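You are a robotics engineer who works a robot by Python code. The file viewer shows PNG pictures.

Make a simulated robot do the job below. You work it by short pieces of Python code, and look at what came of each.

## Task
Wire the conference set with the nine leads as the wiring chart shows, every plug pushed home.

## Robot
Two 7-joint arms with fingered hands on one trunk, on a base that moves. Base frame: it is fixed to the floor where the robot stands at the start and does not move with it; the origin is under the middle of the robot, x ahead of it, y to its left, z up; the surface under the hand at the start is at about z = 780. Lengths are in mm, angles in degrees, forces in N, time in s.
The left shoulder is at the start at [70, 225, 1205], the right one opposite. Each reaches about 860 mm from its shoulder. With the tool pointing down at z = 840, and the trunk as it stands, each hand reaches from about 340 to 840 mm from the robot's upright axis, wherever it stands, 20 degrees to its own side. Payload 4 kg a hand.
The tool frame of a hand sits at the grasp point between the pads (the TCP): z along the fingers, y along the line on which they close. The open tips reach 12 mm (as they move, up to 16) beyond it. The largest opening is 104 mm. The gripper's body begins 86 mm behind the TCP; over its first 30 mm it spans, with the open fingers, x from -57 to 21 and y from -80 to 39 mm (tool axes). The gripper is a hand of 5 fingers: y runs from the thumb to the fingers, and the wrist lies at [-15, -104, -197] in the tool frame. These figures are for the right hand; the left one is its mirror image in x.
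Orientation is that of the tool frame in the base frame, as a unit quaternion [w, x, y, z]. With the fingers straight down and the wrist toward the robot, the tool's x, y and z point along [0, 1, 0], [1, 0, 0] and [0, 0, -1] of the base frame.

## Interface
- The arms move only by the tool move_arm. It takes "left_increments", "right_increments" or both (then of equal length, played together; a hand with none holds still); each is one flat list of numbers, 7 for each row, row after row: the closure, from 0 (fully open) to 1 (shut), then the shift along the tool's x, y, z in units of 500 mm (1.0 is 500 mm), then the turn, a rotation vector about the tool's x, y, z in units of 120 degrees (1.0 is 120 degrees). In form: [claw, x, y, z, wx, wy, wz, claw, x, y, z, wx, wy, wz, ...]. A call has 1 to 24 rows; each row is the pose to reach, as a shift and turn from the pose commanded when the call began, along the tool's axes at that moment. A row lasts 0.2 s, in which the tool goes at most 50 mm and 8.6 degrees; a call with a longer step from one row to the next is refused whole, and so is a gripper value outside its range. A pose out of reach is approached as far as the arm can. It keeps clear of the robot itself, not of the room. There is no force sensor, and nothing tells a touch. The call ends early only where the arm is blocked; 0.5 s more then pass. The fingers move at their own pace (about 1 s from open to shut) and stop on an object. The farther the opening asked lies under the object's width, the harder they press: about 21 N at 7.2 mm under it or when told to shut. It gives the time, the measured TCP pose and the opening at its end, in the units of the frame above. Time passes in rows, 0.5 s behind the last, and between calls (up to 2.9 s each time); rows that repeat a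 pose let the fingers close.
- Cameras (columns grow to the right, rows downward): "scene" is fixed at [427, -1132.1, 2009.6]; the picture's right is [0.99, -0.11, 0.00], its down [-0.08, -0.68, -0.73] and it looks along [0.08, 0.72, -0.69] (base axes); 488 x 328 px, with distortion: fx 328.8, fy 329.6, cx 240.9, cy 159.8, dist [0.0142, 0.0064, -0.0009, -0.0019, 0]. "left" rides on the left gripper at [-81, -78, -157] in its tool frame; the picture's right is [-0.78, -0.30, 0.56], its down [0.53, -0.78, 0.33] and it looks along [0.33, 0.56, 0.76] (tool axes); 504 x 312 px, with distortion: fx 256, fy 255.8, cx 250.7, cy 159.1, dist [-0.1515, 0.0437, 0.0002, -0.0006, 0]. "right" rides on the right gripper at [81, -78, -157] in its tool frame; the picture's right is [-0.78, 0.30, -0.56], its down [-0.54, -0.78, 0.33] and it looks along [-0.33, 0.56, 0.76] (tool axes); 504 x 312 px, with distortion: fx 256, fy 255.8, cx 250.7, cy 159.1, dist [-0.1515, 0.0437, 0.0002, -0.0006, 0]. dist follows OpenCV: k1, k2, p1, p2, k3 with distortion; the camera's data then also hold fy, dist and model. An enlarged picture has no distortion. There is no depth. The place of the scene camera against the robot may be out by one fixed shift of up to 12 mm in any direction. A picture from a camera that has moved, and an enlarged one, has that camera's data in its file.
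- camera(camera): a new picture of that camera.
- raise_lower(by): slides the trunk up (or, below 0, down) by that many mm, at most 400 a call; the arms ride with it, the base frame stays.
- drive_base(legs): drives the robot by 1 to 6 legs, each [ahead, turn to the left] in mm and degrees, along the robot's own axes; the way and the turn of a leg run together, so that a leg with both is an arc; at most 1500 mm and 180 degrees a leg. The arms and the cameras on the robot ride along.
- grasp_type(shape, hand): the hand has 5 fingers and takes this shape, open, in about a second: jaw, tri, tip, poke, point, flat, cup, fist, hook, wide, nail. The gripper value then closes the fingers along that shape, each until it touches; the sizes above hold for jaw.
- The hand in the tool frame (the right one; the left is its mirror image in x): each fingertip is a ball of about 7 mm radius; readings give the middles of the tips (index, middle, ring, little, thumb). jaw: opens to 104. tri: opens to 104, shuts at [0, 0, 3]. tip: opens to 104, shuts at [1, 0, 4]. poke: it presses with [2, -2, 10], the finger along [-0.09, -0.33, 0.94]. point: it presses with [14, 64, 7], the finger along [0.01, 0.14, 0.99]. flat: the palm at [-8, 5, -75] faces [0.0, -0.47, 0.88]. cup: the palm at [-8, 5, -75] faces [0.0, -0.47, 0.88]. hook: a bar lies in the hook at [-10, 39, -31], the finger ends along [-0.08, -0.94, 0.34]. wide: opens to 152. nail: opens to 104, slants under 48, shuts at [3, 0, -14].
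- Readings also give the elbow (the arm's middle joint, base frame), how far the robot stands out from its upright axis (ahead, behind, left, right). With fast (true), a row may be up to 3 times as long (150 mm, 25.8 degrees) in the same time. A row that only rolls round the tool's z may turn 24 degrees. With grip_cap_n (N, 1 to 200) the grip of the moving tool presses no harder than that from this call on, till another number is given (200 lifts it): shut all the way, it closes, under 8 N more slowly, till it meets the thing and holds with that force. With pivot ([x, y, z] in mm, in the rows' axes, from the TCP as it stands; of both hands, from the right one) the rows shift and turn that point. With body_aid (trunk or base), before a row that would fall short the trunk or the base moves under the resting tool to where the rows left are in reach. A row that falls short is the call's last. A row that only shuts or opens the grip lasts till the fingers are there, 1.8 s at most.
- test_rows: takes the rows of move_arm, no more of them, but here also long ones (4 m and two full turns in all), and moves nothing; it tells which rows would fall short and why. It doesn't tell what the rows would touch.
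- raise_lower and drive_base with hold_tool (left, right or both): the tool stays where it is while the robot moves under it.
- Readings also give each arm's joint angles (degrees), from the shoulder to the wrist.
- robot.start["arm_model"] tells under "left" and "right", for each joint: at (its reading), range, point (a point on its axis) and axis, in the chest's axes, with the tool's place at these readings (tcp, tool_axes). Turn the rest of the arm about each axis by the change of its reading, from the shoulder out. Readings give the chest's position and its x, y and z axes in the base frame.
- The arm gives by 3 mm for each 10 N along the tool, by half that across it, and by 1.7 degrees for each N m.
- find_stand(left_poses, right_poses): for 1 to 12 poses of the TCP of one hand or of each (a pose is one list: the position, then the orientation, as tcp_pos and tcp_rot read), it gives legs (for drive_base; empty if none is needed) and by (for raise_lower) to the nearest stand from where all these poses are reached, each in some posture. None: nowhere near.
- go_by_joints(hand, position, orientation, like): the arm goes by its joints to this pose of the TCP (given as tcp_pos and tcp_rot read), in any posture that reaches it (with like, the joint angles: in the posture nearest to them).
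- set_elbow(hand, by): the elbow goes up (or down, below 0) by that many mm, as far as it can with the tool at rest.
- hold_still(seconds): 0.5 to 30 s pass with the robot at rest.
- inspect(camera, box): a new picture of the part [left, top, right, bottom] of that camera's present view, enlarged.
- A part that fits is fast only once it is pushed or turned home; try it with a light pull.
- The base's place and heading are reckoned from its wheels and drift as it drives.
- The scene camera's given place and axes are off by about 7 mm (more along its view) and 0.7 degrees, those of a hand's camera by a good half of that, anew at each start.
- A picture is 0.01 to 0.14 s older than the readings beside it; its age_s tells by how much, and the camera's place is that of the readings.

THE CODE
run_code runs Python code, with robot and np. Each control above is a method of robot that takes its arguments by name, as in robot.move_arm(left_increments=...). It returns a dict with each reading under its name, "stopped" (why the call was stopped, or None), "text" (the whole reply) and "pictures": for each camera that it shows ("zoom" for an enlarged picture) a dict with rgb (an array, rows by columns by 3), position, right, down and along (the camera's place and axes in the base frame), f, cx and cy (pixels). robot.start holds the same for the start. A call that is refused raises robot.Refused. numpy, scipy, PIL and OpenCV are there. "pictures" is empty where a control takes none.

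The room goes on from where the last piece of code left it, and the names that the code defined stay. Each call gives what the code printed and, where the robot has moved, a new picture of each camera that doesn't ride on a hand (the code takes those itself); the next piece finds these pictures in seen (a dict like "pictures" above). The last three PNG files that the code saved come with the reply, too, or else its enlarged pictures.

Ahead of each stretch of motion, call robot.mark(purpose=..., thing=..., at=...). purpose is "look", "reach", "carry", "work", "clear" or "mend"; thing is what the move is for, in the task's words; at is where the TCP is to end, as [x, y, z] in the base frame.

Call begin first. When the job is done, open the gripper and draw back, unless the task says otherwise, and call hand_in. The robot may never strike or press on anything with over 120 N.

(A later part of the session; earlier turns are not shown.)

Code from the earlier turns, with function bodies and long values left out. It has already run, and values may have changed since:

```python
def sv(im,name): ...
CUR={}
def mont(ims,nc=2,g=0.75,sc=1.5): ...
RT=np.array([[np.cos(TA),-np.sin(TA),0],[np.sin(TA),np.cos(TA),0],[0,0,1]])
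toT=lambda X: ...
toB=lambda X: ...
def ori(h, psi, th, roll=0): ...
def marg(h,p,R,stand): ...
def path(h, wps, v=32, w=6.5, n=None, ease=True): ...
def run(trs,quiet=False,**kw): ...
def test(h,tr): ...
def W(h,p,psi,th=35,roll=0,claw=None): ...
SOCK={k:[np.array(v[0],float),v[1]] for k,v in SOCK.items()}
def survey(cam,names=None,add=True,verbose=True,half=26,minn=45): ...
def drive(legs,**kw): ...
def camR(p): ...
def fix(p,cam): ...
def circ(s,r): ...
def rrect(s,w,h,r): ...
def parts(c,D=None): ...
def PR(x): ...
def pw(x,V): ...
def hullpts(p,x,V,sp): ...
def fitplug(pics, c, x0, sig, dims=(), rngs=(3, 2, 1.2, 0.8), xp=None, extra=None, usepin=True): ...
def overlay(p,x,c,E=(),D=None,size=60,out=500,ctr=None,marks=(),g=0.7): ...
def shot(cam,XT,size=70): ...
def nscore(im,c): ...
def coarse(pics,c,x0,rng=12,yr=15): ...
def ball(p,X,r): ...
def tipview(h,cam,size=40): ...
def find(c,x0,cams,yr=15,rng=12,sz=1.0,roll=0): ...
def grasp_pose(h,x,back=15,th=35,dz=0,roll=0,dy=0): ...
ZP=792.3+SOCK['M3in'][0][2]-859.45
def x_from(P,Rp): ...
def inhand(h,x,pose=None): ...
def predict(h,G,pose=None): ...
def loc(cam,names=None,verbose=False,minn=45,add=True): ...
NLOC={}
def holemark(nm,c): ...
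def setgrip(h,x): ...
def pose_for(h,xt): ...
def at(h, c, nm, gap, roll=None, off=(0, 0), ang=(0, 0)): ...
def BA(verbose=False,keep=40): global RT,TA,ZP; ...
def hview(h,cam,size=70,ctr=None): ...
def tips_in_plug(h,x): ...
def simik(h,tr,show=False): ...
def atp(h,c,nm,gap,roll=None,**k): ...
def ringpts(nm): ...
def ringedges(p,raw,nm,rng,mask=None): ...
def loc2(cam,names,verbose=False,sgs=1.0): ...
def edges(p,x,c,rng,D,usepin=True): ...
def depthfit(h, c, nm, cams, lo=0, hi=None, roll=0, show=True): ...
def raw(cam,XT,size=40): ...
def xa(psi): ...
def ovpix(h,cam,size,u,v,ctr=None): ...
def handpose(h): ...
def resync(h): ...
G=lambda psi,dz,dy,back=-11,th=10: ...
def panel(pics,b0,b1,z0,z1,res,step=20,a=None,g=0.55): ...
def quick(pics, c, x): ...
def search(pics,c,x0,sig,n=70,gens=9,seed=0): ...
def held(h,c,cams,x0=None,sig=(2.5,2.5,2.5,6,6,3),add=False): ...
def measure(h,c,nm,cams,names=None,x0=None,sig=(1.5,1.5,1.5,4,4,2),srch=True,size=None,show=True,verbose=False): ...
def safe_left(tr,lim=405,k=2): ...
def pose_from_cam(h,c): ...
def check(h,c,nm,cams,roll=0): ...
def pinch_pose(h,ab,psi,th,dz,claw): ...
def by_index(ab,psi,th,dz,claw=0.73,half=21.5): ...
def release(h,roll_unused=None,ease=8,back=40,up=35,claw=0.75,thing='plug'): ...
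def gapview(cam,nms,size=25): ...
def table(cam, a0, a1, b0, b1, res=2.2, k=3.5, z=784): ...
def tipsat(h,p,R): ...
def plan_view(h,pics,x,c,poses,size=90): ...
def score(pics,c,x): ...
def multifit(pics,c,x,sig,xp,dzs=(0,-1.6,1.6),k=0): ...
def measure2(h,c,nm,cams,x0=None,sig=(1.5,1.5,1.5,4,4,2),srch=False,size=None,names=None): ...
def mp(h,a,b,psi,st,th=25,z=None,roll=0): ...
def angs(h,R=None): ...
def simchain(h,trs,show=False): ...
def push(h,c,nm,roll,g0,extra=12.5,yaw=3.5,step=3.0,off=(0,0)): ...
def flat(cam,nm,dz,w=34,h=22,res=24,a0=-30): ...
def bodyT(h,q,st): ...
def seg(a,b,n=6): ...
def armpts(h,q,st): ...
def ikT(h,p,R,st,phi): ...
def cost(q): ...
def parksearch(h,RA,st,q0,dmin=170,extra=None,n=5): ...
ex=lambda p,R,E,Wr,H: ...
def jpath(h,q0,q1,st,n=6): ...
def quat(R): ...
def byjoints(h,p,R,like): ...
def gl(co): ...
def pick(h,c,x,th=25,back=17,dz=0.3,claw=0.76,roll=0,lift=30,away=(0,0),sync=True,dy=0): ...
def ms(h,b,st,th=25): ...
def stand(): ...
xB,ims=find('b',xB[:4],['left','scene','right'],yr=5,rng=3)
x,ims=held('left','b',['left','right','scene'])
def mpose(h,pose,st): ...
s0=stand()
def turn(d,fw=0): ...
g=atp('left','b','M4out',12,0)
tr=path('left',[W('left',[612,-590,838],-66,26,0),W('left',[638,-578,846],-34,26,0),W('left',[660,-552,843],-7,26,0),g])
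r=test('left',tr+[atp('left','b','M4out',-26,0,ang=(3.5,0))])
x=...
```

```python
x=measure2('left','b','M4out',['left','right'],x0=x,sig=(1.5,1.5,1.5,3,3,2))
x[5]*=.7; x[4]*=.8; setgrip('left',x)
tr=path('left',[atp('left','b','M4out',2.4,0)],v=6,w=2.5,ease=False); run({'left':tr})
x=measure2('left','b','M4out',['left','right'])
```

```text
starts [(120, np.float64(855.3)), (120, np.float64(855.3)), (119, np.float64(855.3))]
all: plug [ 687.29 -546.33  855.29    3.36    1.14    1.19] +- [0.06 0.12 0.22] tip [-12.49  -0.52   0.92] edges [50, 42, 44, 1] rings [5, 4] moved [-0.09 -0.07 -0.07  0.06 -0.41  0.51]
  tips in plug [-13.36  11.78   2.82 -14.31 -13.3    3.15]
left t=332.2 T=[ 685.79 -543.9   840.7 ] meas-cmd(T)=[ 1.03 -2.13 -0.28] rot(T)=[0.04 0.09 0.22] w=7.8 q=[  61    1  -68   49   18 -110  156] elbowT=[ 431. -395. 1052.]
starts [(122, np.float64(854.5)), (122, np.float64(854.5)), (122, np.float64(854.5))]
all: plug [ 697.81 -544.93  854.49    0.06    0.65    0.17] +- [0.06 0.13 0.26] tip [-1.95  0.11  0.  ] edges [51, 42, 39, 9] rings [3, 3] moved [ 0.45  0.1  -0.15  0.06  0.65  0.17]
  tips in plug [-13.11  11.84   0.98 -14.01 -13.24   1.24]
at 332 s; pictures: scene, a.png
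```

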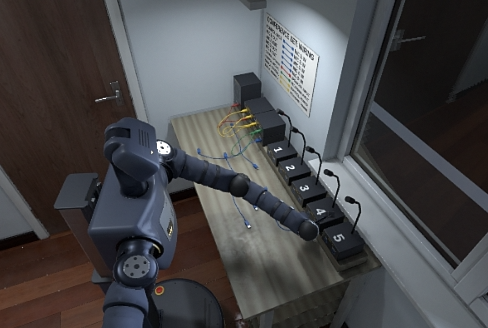

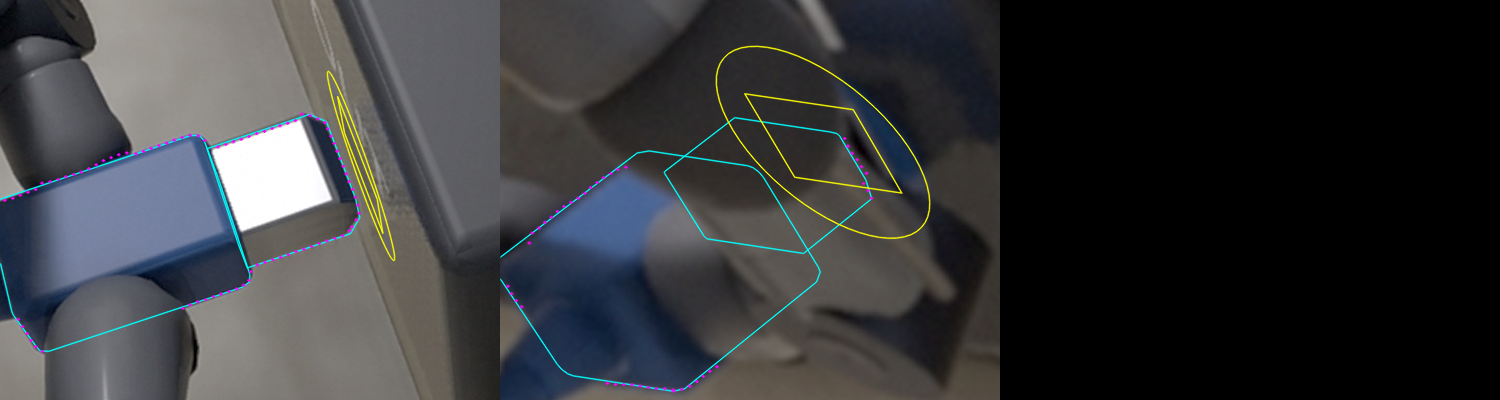

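```python
x[4]=0.4; setgrip('left',x)
robot.mark(purpose='work',thing='blue lead plug into MIC 4 OUT',at=[float(v) for v in atp('left','b','M4out',-13.4,0)[0]])
run({'left':[atp('left','b','M4out',g_,0) for g_ in(0.5,-2,-4.7,-7.5)]})
def feedview(h,nm,cams):
    names=sorted(SOCK,key=lambda n:np.linalg.norm(SOCK[n][0]-SOCK[nm][0]))[:5]
    for cam in cams: loc2(cam,names)
    sv(mont([raw(k,SOCK[nm][0]-[11,0,0],55) for k in cams],len(cams),1,1.2 if len(cams)<3 else 1),'b.png')
feedview('left','M4out',['left','right'])
```

```text
left t=333.5 T=[ 694.04 -542.65  841.6 ] meas-cmd(T)=[-0.09 -0.76  0.39] rot(T)=[ 0.22 -0.31  0.28] w=7.8 q=[  62    0  -68   46   18 -108  155] elbowT=[ 433. -400. 1054.]
at 333 s; pictures: scene, b.png
```

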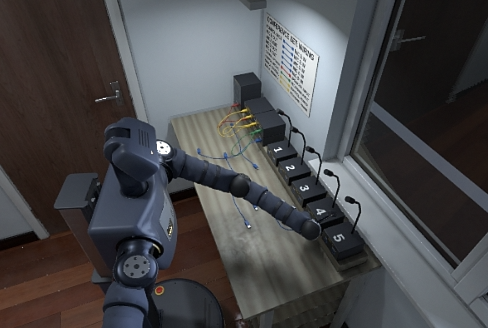

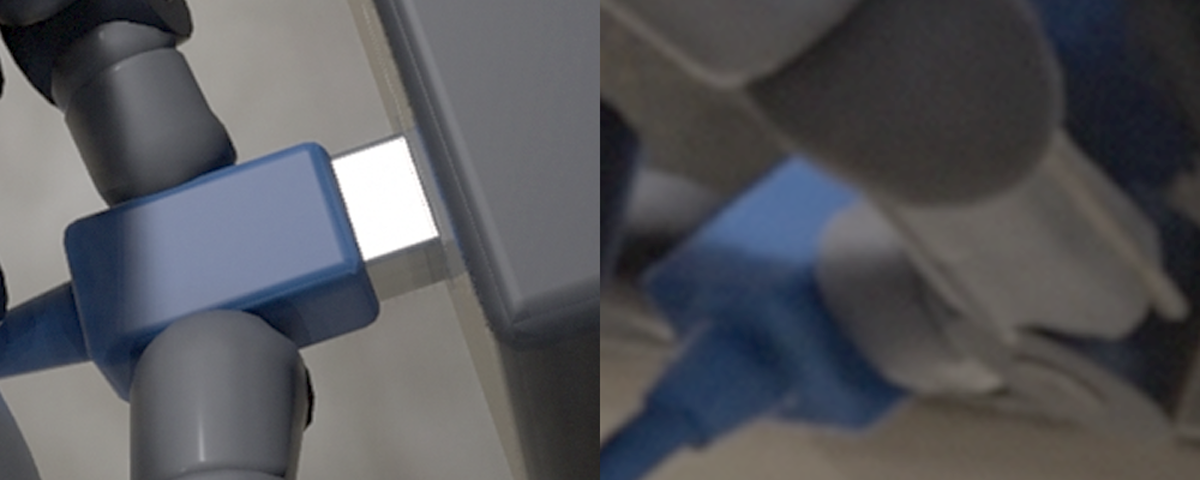

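```python
def flatview(cam,nms):
    ims=[flat(cam,nm,6.0) for nm in nms]; sv(mont(ims,2,1,0.9),'b.png')
r=push('left','b','M4out',0,-7.5,extra=12.5,yaw=3.5)
if not r['stopped']:
    release('left',ease=8,back=40,up=32,claw=0.76,thing='blue plug in MIC 4 OUT')
    x=check('left','b','M4out',['left','right']); flatview('left',['M4out'])
    loc('scene',add=False); sv(table('scene',330,720,-620,60,k=6),'c.png')
```

```text
left t=335.3 T=[ 706.87 -543.67  841.6 ] meas-cmd(T)=[-5.49 -0.97  0.39] rot(T)=[0.12 0.16 0.31] w=8.5 q=[  67   -4  -74   32   26 -103  156] elbowT=[ 432. -431. 1080.]
left t=337.8 T=[ 664.45 -546.02  873.7 ] meas-cmd(T)=[ 0.09 -1.56  0.54] rot(T)=[0.13 0.02 0.21] w=25.7 q=[  68    4  -80   56   36 -115  167] elbowT=[ 449. -385. 1088.]
M4out gap face-panel 0.59 +- 0.10 lat [ 0.02 -0.01] ang [ 0.25  0.42 -0.97] [66, 0, 48, 0]
at 338 s; pictures: scene, a.png, b.png, c.png
```

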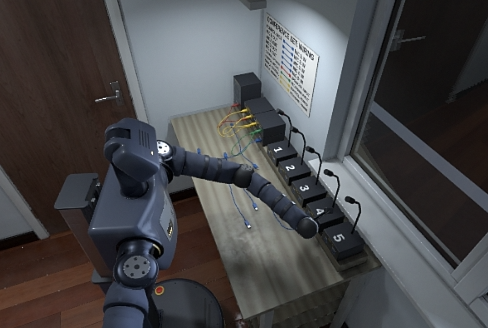

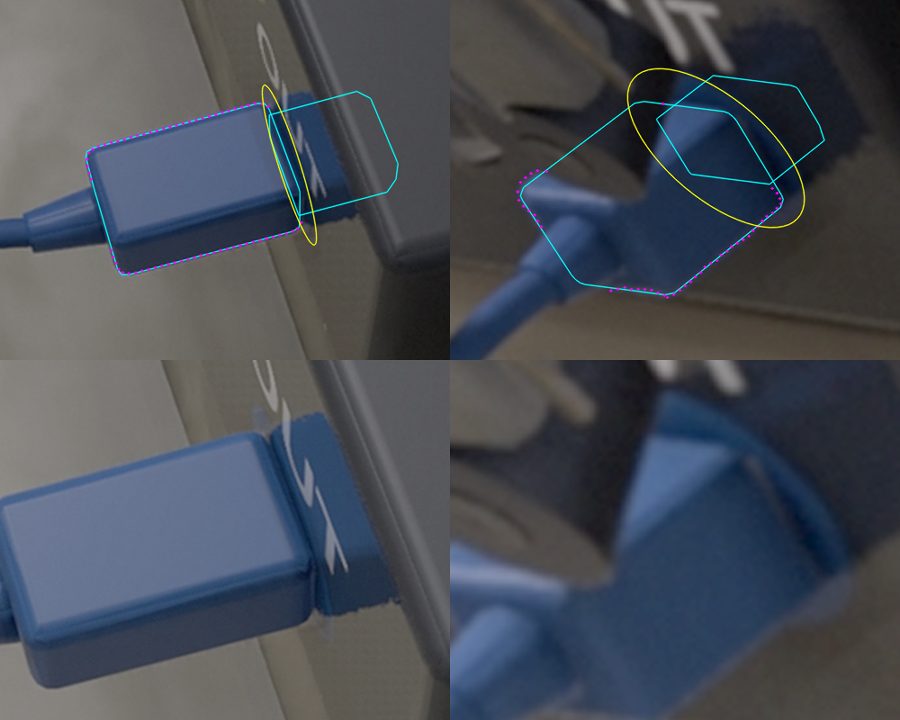

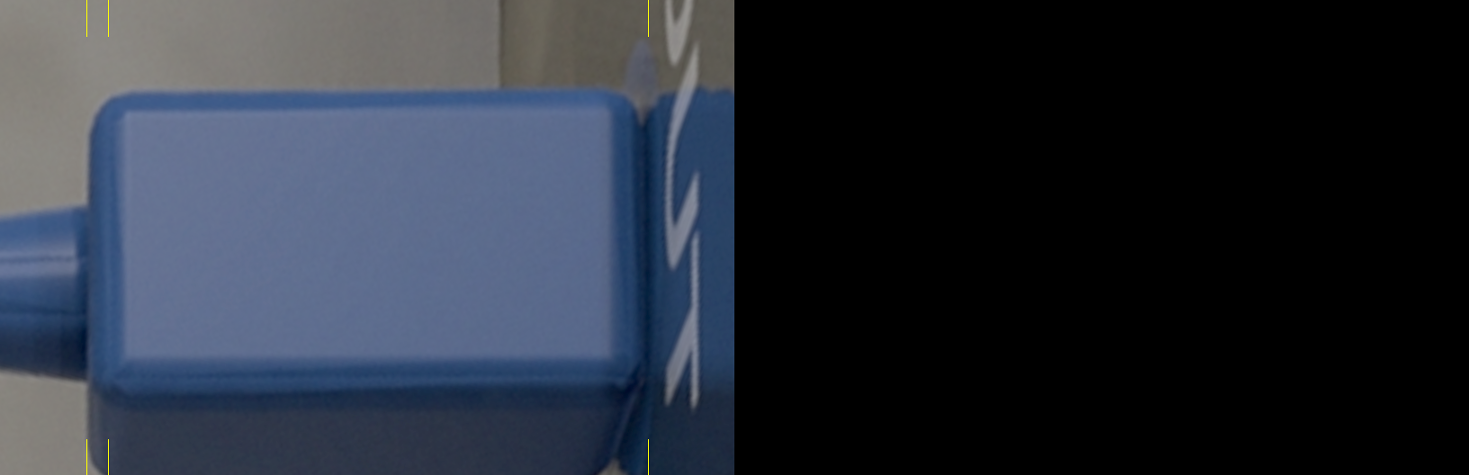

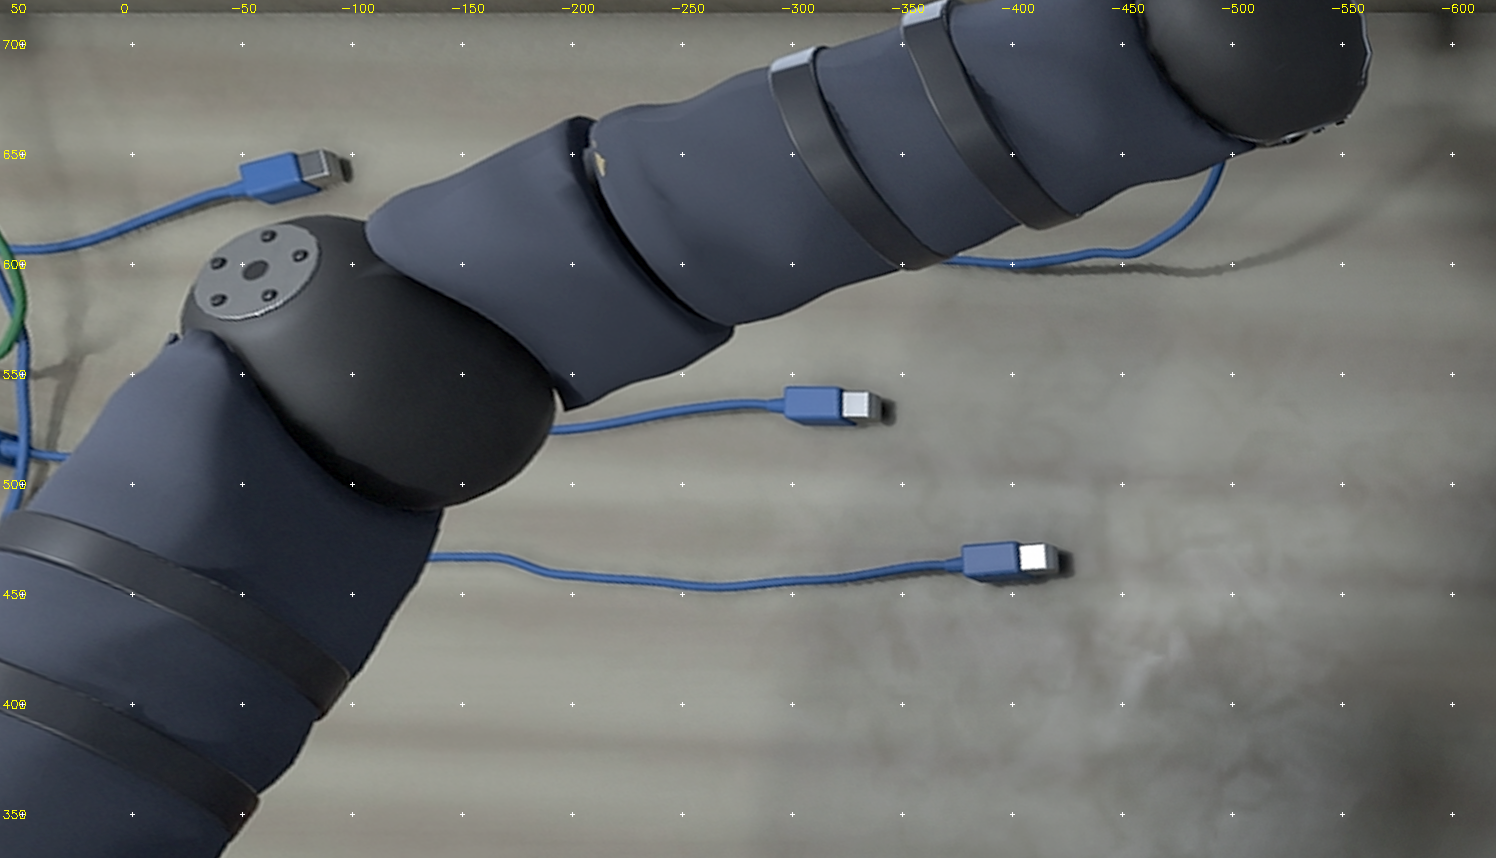

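```python
tr=path('left',[W('left',[625,-500,915],-25,26,-4,.76),W('left',[585,-430,965],-65,30,0,.76)],v=40,w=7.5); o=simik('left',tr)
robot.mark(purpose='clear',thing='left hand, out of the way of the right arm',at=[float(v) for v in tr[-1][0]])
run({'left':tr})
robot.mark(purpose='reach',thing='blue lead for MIC 5 IN, second plug',at=[float(v) for v in toB([612,-230,775])])
turn(27)
for cam in['left','scene']: loc(cam,add=False)
sv(table('left',430,720,-620,60,k=2.5),'b.png'); sv(table('scene',430,720,-620,60,k=6),'c.png')
```

```text
left q min [  68.    8.  -96.   62.   31. -115.  130.] max [ 81.  64. -82. 130.  41. -74. 167.] elbow b max -71 z min 1087 end [  81.   64.  -96.  130.   31.  -74.  130.  392.  -71. 1178.]
left t=340.6 T=[ 585.78 -433.01  965.9 ] meas-cmd(T)=[ 0.78 -3.01  0.9 ] rot(T)=[-0.07  0.01  0.03] w=25.5 q=[ 73  63 -87 130  31 -76 127] elbowT=[ 393.  -71. 1158.]
None [146.1, -471.7, 23.8] [561.0, 270.0, 575.0, 662.0]
left t=342.7 T=[ 496.98 -183.23  965.5 ] meas-cmd(T)=[0. 0. 0.] rot(T)=[0. 0. 0.] w=25.5 q=[ 73  63 -88 130  30 -76 127] elbowT=[ 160.   50. 1164.]
right t=342.7 T=[ 541.57 -868.91  978.7 ] meas-cmd(T)=[0. 0. 0.] rot(T)=[0. 0. 0.] w=23.5 q=[ 73  94 -87  90 138 -51 -26] elbowT=[  182. -1027.  1212.]
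chi2 617.5 TA 14.06 stands [-5.21  2.41  0.09 -5.03  2.17 -0.17 -5.16  2.77 -0.06 -5.    2.62  0.01 -4.53  3.61 -0.15 -5.26  3.08 -0.04  1.01  1.47  0.06  0.34  0.05  0.12] Cmics [713.41  47.57 854.59] len 559.3 worst rms 0.72
left [-0.41 -1.7  -6.75 -0.07 -0.05 -0.12] +- [0.27 0.31 0.63 0.04 0.03 0.04]
right [-1.72  3.67  3.91 -0.21 -0.32 -0.31] +- [0.38 0.37 0.66 0.04 0.03 0.05]
scene [ 3.34  8.54 -2.09  0.2  -0.22  0.43] +- [3.12 2.48 1.68 0.07 0.11 0.11]
stand [  21.6 -492.1    9.8 1208.2]
at 343 s; pictures: scene, b.png, c.png
```

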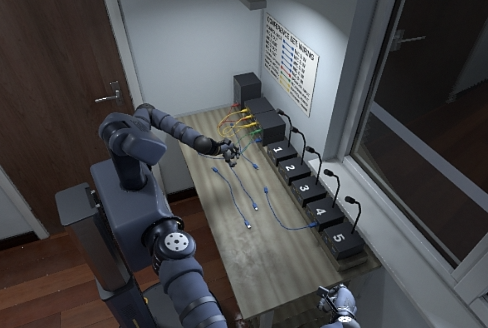

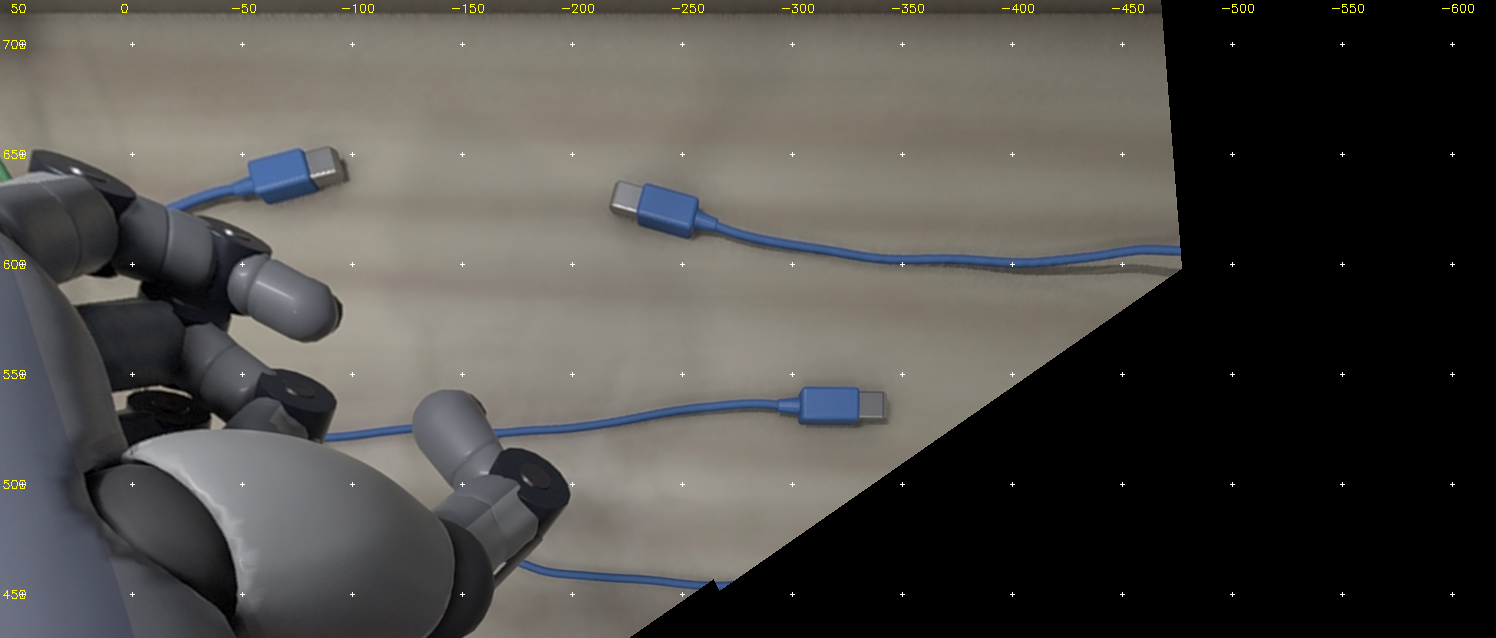

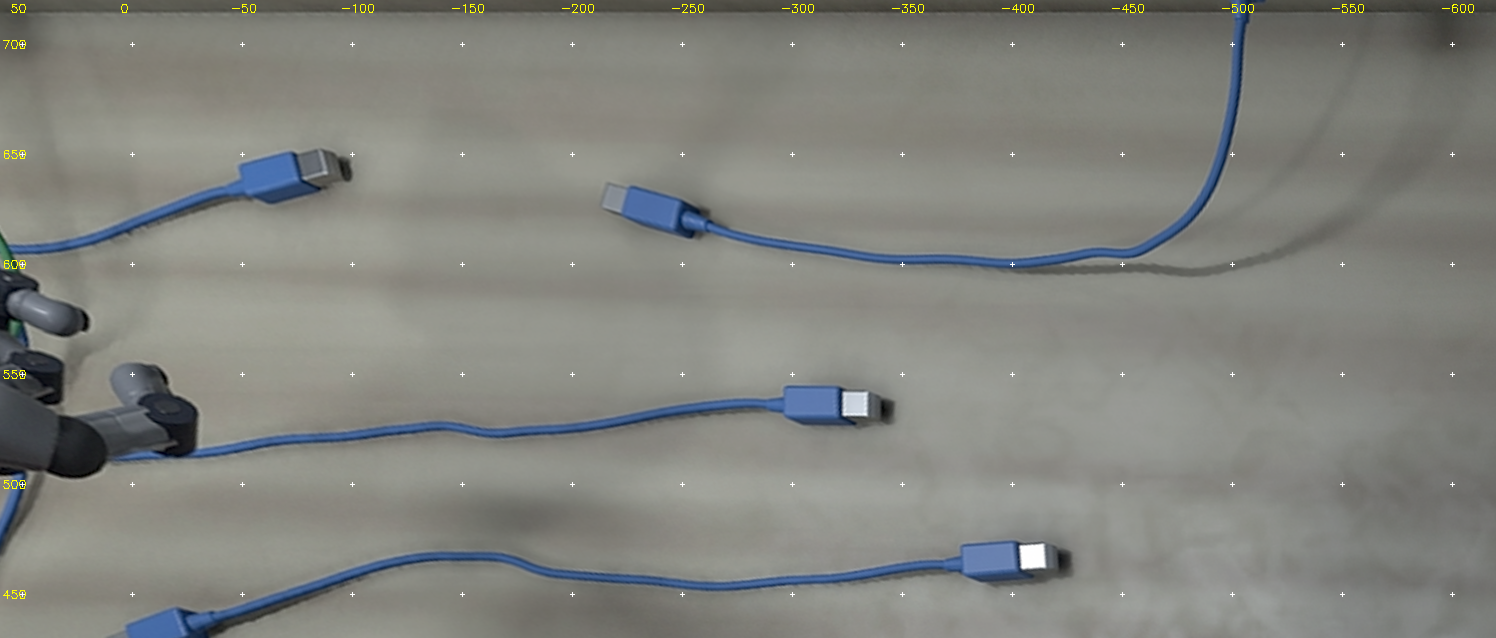

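```python
xB,ims=find('b',[626,-230,ZP,77],['left','scene'],yr=8,rng=6); xB[4:]=0
pg,Rg=grasp_pose('right',xB,18.5,26); print('margin',mpose('right',(pg,Rg),stand()))
trR=path('right',[W('right',[565,-560,975],100,30,0,.76),(pg+toB([-18,-60,110]),RT@ori('right',84,27,0),.76),(pg+[0,0,26],Rg,.76)],v=42,w=7.5); o=simik('right',trR,True)
trL=path('left',[W('left',[520,30,1005],-108,33,0,.76)],v=40,w=7.5); oL=simik('left',trL)
st=stand(); print([round(np.linalg.norm(armpts('left',oL[min(i,len(oL)-1),:7],st)[:,None]-armpts('right',o[i,:7],st)[None],axis=2).min()) for i in range(len(o))]); r=test('right',trR)
```

```text
plug [ 625.6  -231.51  787.33   73.6    -1.98    0.41] +- [0.16 0.07 0.31 0.46 0.92 0.82] [72, 42, 58, 26]
margin 14
[ 541. -854.  979.] [ 73  94 -87  93 136 -49 -22] [  182. -1028.  1211.] [  482. -1002.  1136.]
[ 542. -823.  979.] [ 73  94 -86  99 131 -44 -15] [  185. -1028.  1210.] [ 481. -969. 1137.]
[ 545. -782.  978.] [ 72  92 -85 105 122 -39  -3] [  194. -1026.  1207.] [ 480. -926. 1137.]
[ 547. -742.  978.] [ 72  89 -85 110 111 -36  11] [  209. -1023.  1202.] [ 479. -883. 1138.]
[ 550. -702.  978.] [ 73  85 -85 114  98 -34  27] [  229. -1017.  1196.] [ 479. -841. 1138.]
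[ 554. -663.  977.] [ 74  80 -85 117  84 -34  43] [  254. -1007.  1189.] [ 479. -798. 1138.]
[ 558. -624.  976.] [ 74  75 -85 119  72 -37  57] [ 283. -993. 1181.] [ 479. -757. 1139.]
[ 562. -585.  976.] [ 74  68 -85 119  62 -41  69] [ 313. -974. 1172.] [ 481. -715. 1139.]
[ 567. -546.  974.] [ 74  62 -84 119  55 -46  79] [ 343. -950. 1162.] [ 481. -673. 1138.]
[ 572. -507.  969.] [ 73  54 -84 117  48 -51  87] [ 372. -919. 1150.] [ 481. -628. 1134.]
[ 577. -466.  960.] [ 72  46 -84 114  42 -56  94] [ 397. -882. 1137.] [ 482. -583. 1126.]
[ 582. -426.  947.] [ 71  38 -85 110  38 -60  99] [ 416. -841. 1123.] [ 482. -538. 1113.]
[ 588. -388.  931.] [ 70  30 -85 104  34 -63 103] [ 429. -799. 1110.] [ 483. -494. 1099.]
[ 594. -352.  914.] [ 69  23 -86  97  31 -65 106] [ 435. -758. 1098.] [ 485. -452. 1082.]
[ 600. -320.  894.] [ 68  16 -87  90  28 -65 108] [ 436. -720. 1087.] [ 487. -414. 1063.]
[ 607. -292.  873.] [ 66   9 -88  81  25 -66 111] [ 431. -683. 1076.] [ 489. -379. 1042.]
[ 614. -268.  842.] [ 64   2 -88  71  22 -65 114] [ 420. -644. 1063.] [ 491. -346. 1012.]
[ 619. -252.  814.] [ 62  -3 -89  61  20 -62 116] [ 407. -613. 1053.] [ 492. -322.  985.]
[ 622. -245.  800.] [ 61  -7 -90  56  19 -61 117] [ 399. -597. 1049.] [ 493. -311.  971.]
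right q min [ 61.  -7. -90.  56.  19. -66. -22.] max [ 74.  94. -84. 119. 136. -34. 117.] elbow b max -597 z min 1049 end [  61.   -7.  -90.   56.   19.  -61.  117.  399. -597. 1049.]
left q min [ 74.  61. -90.  50.  31. -77. -35.] max [ 80.  79. -80. 129. 133. -35. 123.] elbow b max 71 z min 1165 end [  79.   61.  -80.   50.  133.  -77.  -35.  176.   47. 1179.]
[649, 638, 625, 612, 600, 588, 569, 552, 535, 517, 493, 461, 426, 387, 348, 312, 280, 260, 252]
every row is in reach
right fingertips at the last pose, as now bent (base frame): [[681.0, -93.0, 812.0], [658.0, -116.0, 839.0], [653.0, -134.0, 838.0], [652.0, -147.0, 839.0], [642.0, -92.0, 814.0]]
at 343 s; pictures: scene, 4010_zoom.png, 4011_zoom.png
```

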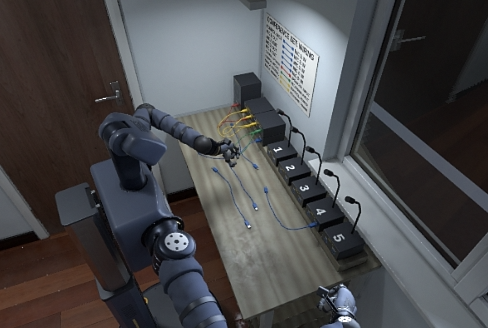

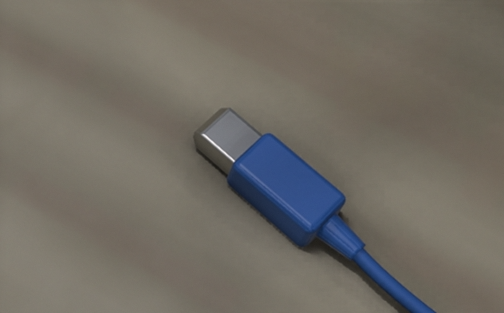

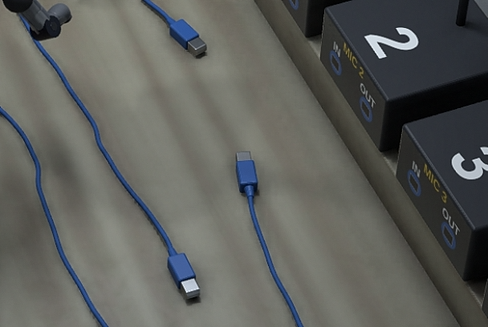

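```python
trL=path('left',[W('left',[510,-25,1005],-100,34,0,.76)],n=12); oL=simik('left',trL)
print(min(round(np.linalg.norm(armpts('left',oL[min(i,len(oL)-1),:7],st)[:,None]-armpts('right',o[i,:7],st)[None],axis=2).min()) for i in range(len(o))))
run({'left':trL,'right':trR})
for cam in['left','right','scene']: loc(cam,add=False)
xB,ims=find('b',xB[:4],['right','left'],yr=5,rng=3); sv(mont(ims,3,1,1),'a.png'); sv(CUR['left']['rgb'],'b.png'); print(NLOC)
```

```text
left q min [ 73.  65. -90.  75.  31. -72. -18.] max [ 80.  79. -82. 129. 130. -35. 124.] elbow b max 71 z min 1165 end [  78.   71.  -82.   75.  130.  -60.  -18.  123.   63. 1184.]
199
left t=347.6 T=[ 508.73  -26.34 1005.5 ] meas-cmd(T)=[-1.27 -1.34  0.5 ] rot(T)=[-0.38 -0.21  0.27] w=25.5 q=[ 77  71 -81  76 130 -59 -18] elbowT=[ 121.   64. 1184.]
right t=347.6 T=[ 619.52 -245.92  799.9 ] meas-cmd(T)=[-2.01 -1.3  -0.14] rot(T)=[ 0.05 -0.06  0.01] w=23.5 q=[ 60  -6 -89  56  18 -61 117] elbowT=[ 400. -599. 1047.]
plug [ 625.94 -231.58  786.42   74.86    0.61    1.08] +- [0.11 0.09 0.22 0.47 0.8  1.11] [48, 42, 64, 41]
{'right': 6, 'left': 9, 'scene': 19}
at 348 s; pictures: scene, a.png, b.png
```

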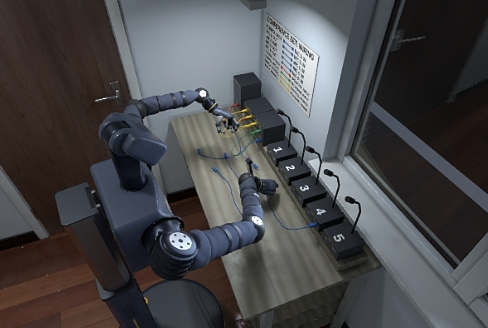

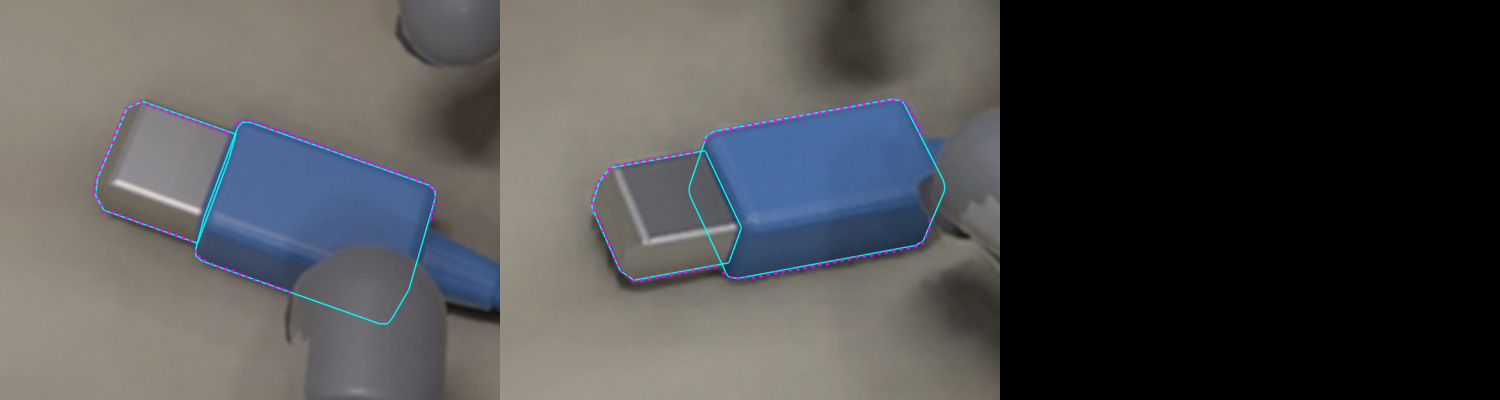

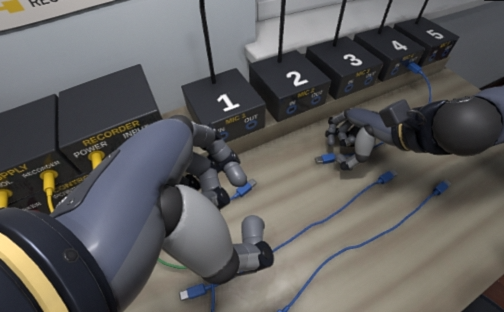

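```python
xB[4:]=0
pick('right','b',xB,th=26,back=18.5,dz=0.2,lift=32,away=(-6,-6))
x,ims=held('right','b',['right','left']); sv(mont(ims,3,1,1),'a.png'); x[4]*=.6; x[5]*=.6; setgrip('right',x)
g=atp('right','b','M5in',12,0); print(angs('right',g[1]))
tr=path('right',[W('right',[570,-340,880],68,27,3),W('right',[560,-520,905],48,28,8),W('right',[620,-622,872],18,27,5),g]); o=simik('right',tr)
r=test('right',tr+[atp('right','b','M5in',-26,0,ang=(-3.5,0))])
```

```text
right q min [ 58.  -8. -90.  51.  17. -59. 116.] max [ 60.  -7. -89.  54.  18. -56. 117.] elbow b max -591 z min 1038 end [  58.   -8.  -90.   51.   17.  -56.  117.  390. -591. 1038.]
right t=349.3 T=[ 622.75 -243.74  774.3 ] meas-cmd(T)=[0.59 1.03 0.06] rot(T)=[-0.   -0.04 -0.18] w=12.1 q=[ 58  -8 -90  50  17 -56 116] elbowT=[ 390. -589. 1036.]
[3.1, 11.8, -13.2] [1.4, -15.2, -15.6]
right t=350.6 T=[ 616.37 -250.28  804.9 ] meas-cmd(T)=[ 0.21  0.49 -1.34] rot(T)=[-0.   -0.04 -0.18] w=10.6 q=[ 61  -5 -89  60  19 -62 116] elbowT=[ 401. -608. 1051.]
plug [ 619.73 -237.22  819.47   75.09   -0.31    2.15] +- [0.1  0.08 0.19 0.48 0.74 1.46] [49, 40, 49, 40] moved [-0.21  0.36  1.55  0.23 -0.31  2.15]
tips in plug [-16.7  -12.19  -0.03 -17.27  14.41  -0.87]
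[-0.2 26.2 -1.3]
right q min [  55.   -2.  -89.   65.   19. -106.  117.] max [ 63.  43. -75. 119.  26. -65. 158.] elbow b max -621 z min 1050 end [  60.   26.  -79.   79.   26. -106.  158.  413. -781. 1060.]
every row is in reach
right fingertips at the last pose, as now bent (base frame): [[843.0, -447.0, 855.0], [811.0, -437.0, 889.0], [792.0, -437.0, 887.0], [780.0, -439.0, 887.0], [837.0, -422.0, 855.0]]
at 351 s; pictures: scene, a.png
```

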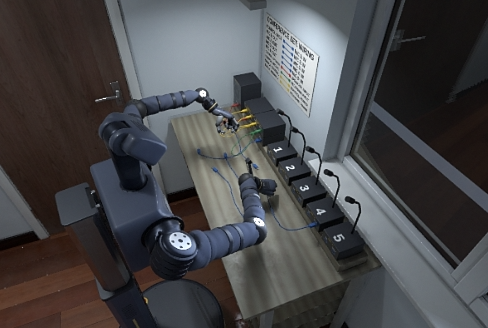

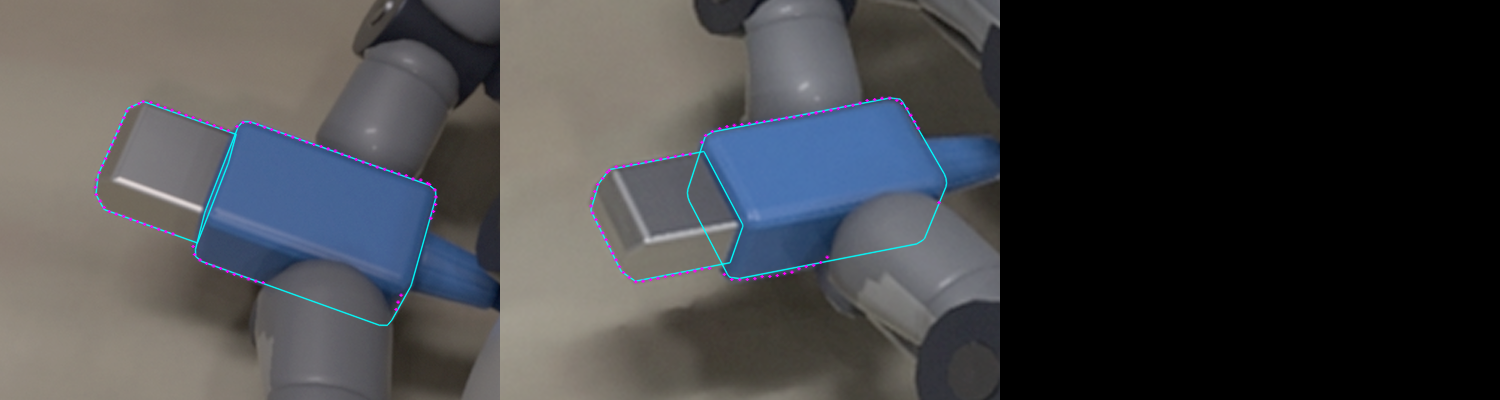

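```python
robot.mark(purpose='carry',thing='blue lead plug to MIC 5 IN',at=[float(v) for v in atp('right','b','M5in',2,0)[0]])
run({'right':tr})
x=measure2('right','b','M5in',['right','left','scene'],srch=True,sig=(2,2,2,5,4,2))
```

```text
right t=355.0 T=[ 675.18 -628.49  840.2 ] meas-cmd(T)=[ 1.12  0.5  -1.12] rot(T)=[-0.15  0.06 -0.01] w=8.9 q=[  57   25  -75   78   22 -107  155] elbowT=[ 405. -776. 1048.]
starts [(158, np.float64(854.1)), (156, np.float64(854.1)), (155, np.float64(854.2))]
all: plug [ 688.72 -626.65  854.12   -1.65    0.12    0.47] +- [0.07 0.08 0.11] tip [-11.32   1.62  -0.45] edges [49, 39, 18, 38, 7, 39] rings [3, 7, 7] moved [ 0.69  2.   -0.48 -1.65  0.12  0.47]
  tips in plug [-16.28 -13.67  -0.4  -17.76  12.53  -0.01]
at 355 s; pictures: scene, a.png
```

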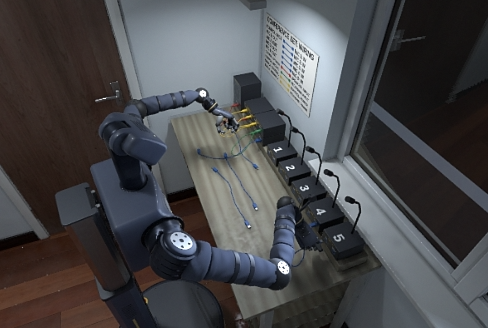

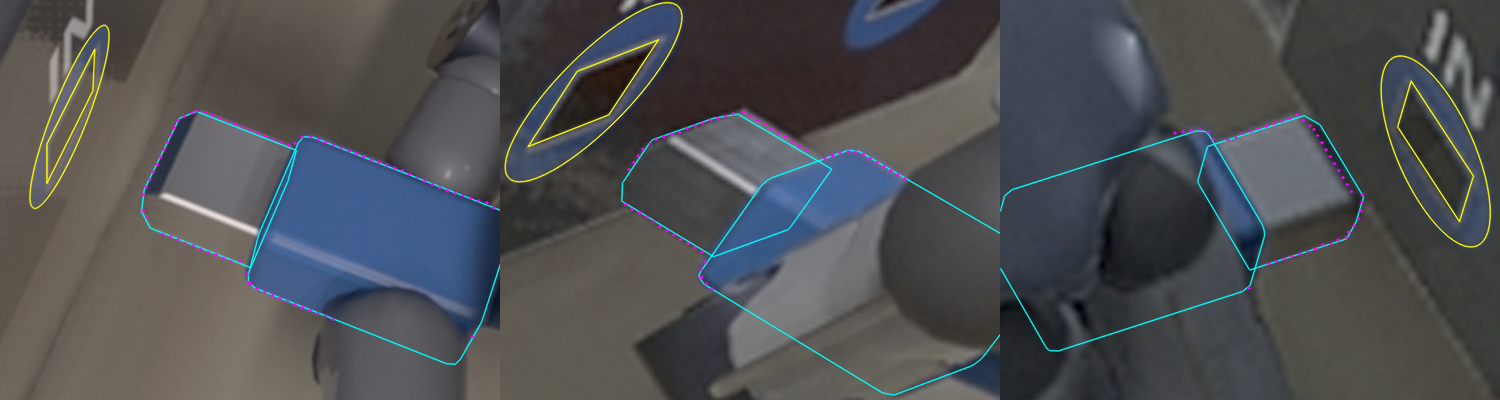

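```python
setgrip('right',x)
robot.mark(purpose='work',thing='blue lead plug into MIC 5 IN',at=[float(v) for v in atp('right','b','M5in',-13.4,0)[0]])
run({'right':[atp('right','b','M5in',g_,0) for g_ in(6,2.5,0.3,-2,-4.7,-7.5)]})
feedview('right','M5in',['right','left'])
```

```text
right t=356.7 T=[ 692.79 -631.45  841.2 ] meas-cmd(T)=[-0.14  0.07 -0.65] rot(T)=[-0.02  0.17 -0.08] w=8.9 q=[  58   24  -75   74   21 -104  152] elbowT=[ 413. -775. 1053.]
at 357 s; pictures: scene, b.png
```

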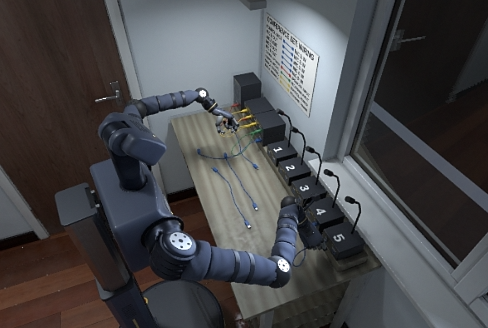

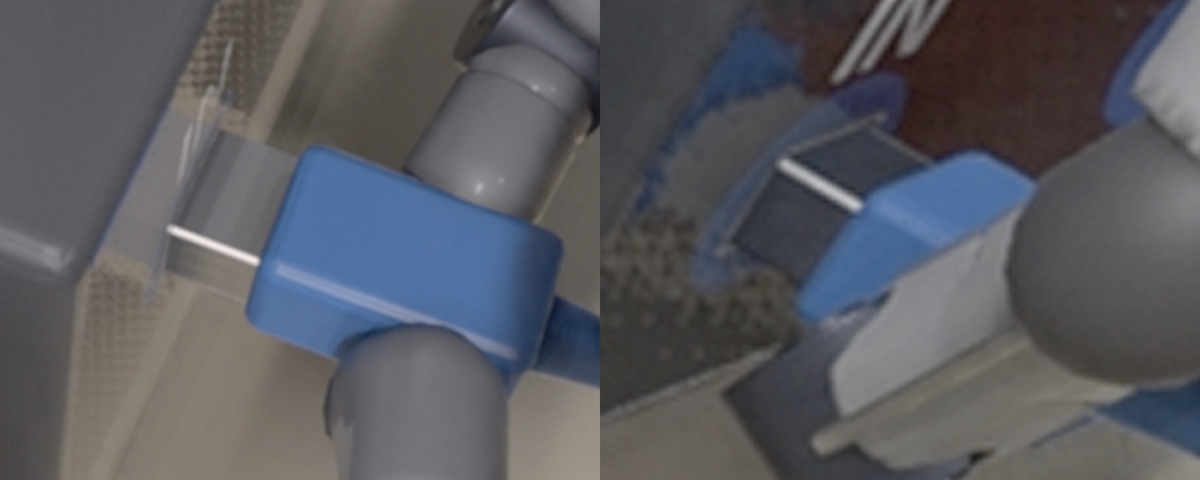

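```python
r=push('right','b','M5in',0,-7.5,extra=12.5,yaw=3.5)
if not r['stopped']:
    release('right',ease=8,back=40,up=32,claw=0.76,thing='blue plug in MIC 5 IN')
    x=check('right','b','M5in',['right','left']); flatview('right',['M5in','M4out'])
    loc('left',add=False); sv(table('left',430,720,-720,60,k=3,res=1.9),'c.png')
```

```text
right t=358.4 T=[ 703.87 -629.18  841.  ] meas-cmd(T)=[-7.3   1.45 -0.85] rot(T)=[-0.02  0.33 -0.03] w=9.0 q=[  60   21  -74   67   21 -104  152] elbowT=[ 418. -754. 1053.]
right t=360.8 T=[ 663.42 -629.77  872.9 ] meas-cmd(T)=[ 0.24 -0.7  -0.91] rot(T)=[-0.04  0.22 -0.03] w=25.4 q=[  59   26  -73   83   23 -114  155] elbowT=[ 413. -786. 1057.]
M5in gap face-panel 0.52 +- 0.08 lat [ 0.18 -0.2 ] ang [ 0.01 -0.24  0.75] [67, 0, 72, 0]
at 361 s; pictures: scene, a.png, b.png, c.png
```

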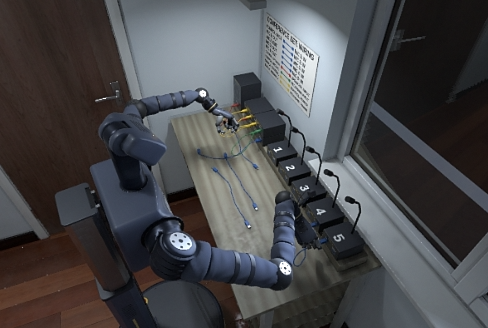

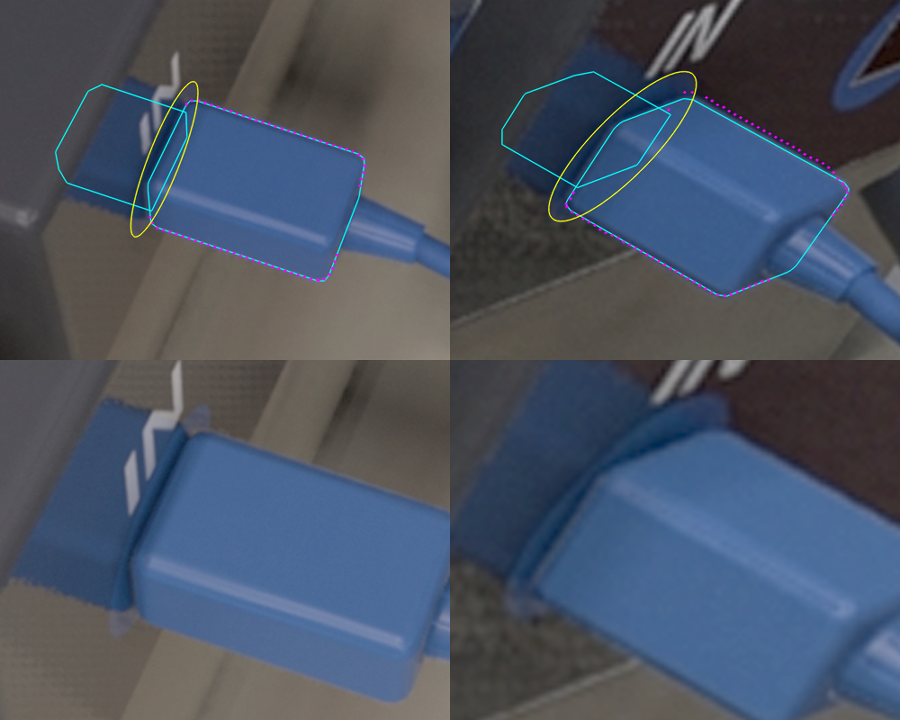

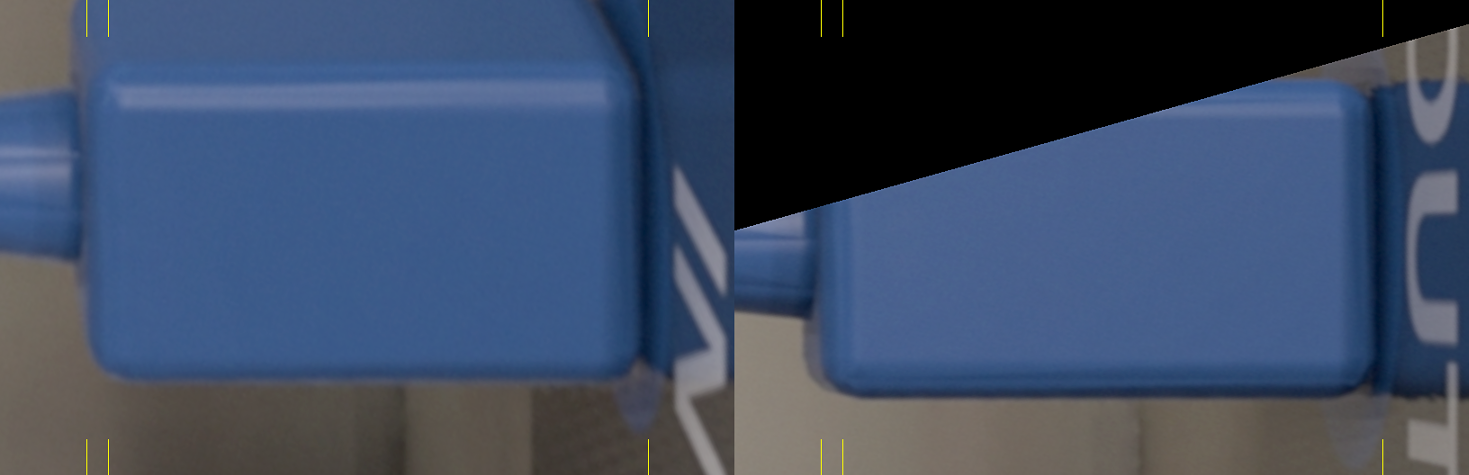

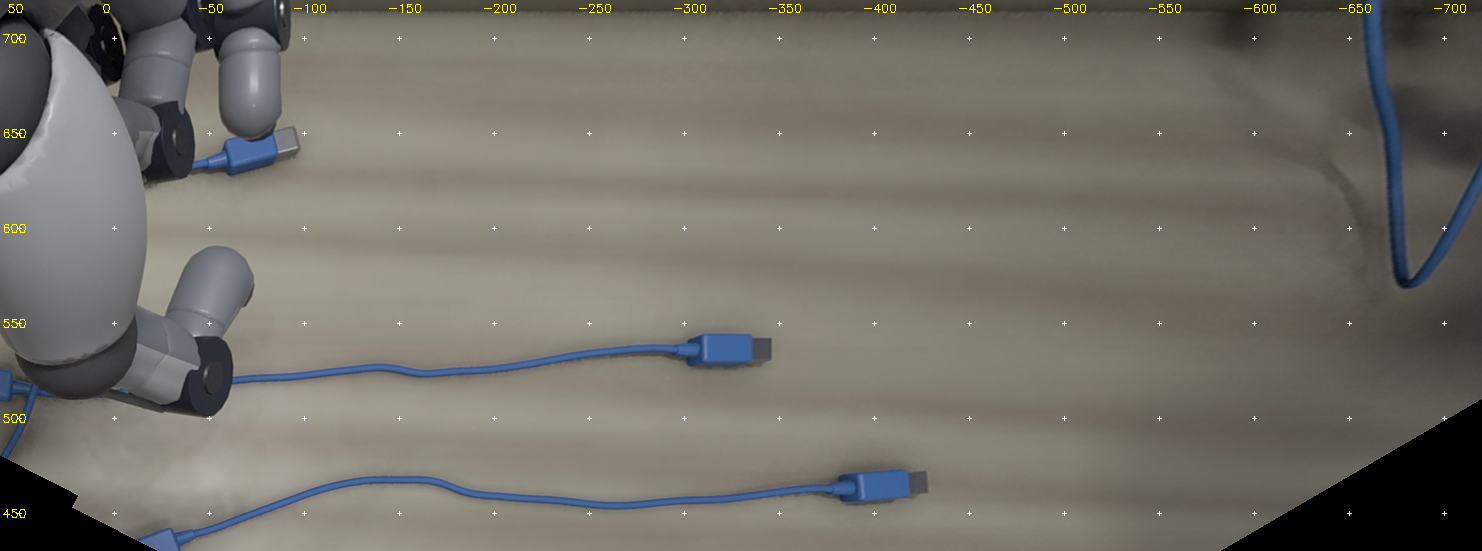

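```python
loc('left',add=False); loc('scene',add=False)
xB,ims=find('b',[641,-82,ZP,-77],['scene'],yr=8,rng=6); xB[4:]=0
pg,Rg=grasp_pose('left',xB,18,26)
trL=path('left',[(pg+toB([-25,10,100]),RT@ori('left',-84,28,0),.76),(pg+[0,0,26],Rg,.76)],v=30); oL=simik('left',trL)
trR=path('right',[W('right',[610,-670,930],35,27,0,.76),W('right',[545,-770,985],100,33,0,.76)],v=40,w=7.8); o=simik('right',trR)
robot.mark(purpose='reach',thing='blue lead for MIC 3 OUT, first plug',at=[float(v) for v in pg])
r=test('left',trL); r2=test('right',trR)
if 'every row' in r['text'] and 'every row' in r2['text']:
    run({'left':trL,'right':trR})
    for cam in['left','right','scene']: loc(cam,add=False)
    xB,ims=find('b',xB[:4],['left','scene','right'],yr=5,rng=3); sv(mont(ims,3,1,1),'a.png'); print(NLOC)
```

```text
plug [640.95 -81.91 787.45 -76.65   1.45   0.58] +- [0.45 0.95 0.98 0.91 1.11 1.79] [51, 30]
left q min [ 67.  46. -94.  57. 113. -58. -17.] max [ 77.  70. -81.  75. 129. -22.   5.] elbow b max 63 z min 1109 end [  67.   46.  -94.   57.  113.  -22.    5.  235.   -1. 1109.]
right q min [  61.   29.  -84.   87.   26. -112.   13.] max [ 71.  94. -77. 126. 112. -30. 156.] elbow b max -797 z min 1068 end [   71.    94.   -84.   110.   112.   -34.    13.   185. -1027.  1210.]
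every row is in reach
left fingertips at the last pose, as now bent (base frame): [[651.0, 99.0, 814.0], [619.0, 111.0, 838.0], [607.0, 125.0, 838.0], [600.0, 136.0, 840.0], [615.0, 81.0, 815.0]]
every row is in reach
right fingertips at the last pose, as now bent (base frame): [[737.0, -611.0, 997.0], [726.0, -645.0, 1019.0], [731.0, -663.0, 1018.0], [735.0, -675.0, 1017.0], [701.0, -627.0, 998.0]]
left t=364.5 T=[636.58 -70.3  799.9 ] meas-cmd(T)=[-1.12 -1.2  -0.14] rot(T)=[-0.17  0.06  0.12] w=25.5 q=[ 67  46 -95  58 114 -22   5] elbowT=[ 235.    1. 1110.]
right t=364.5 T=[ 546.57 -768.75  984.6 ] meas-cmd(T)=[ 1.57  1.25 -0.4 ] rot(T)=[0.02 0.07 0.14] w=25.4 q=[ 59  93 -73 110 112 -33  13] elbowT=[  189. -1027.  1214.]
plug [640.95 -82.75 787.77 -75.71  -0.1    0.65] +- [0.06 0.08 0.1  0.29 0.34 0.87] [45, 42, 53, 31, 71, 38]
{'right': 10, 'left': 6, 'scene': 19}
at 364 s; pictures: scene, a.png
```

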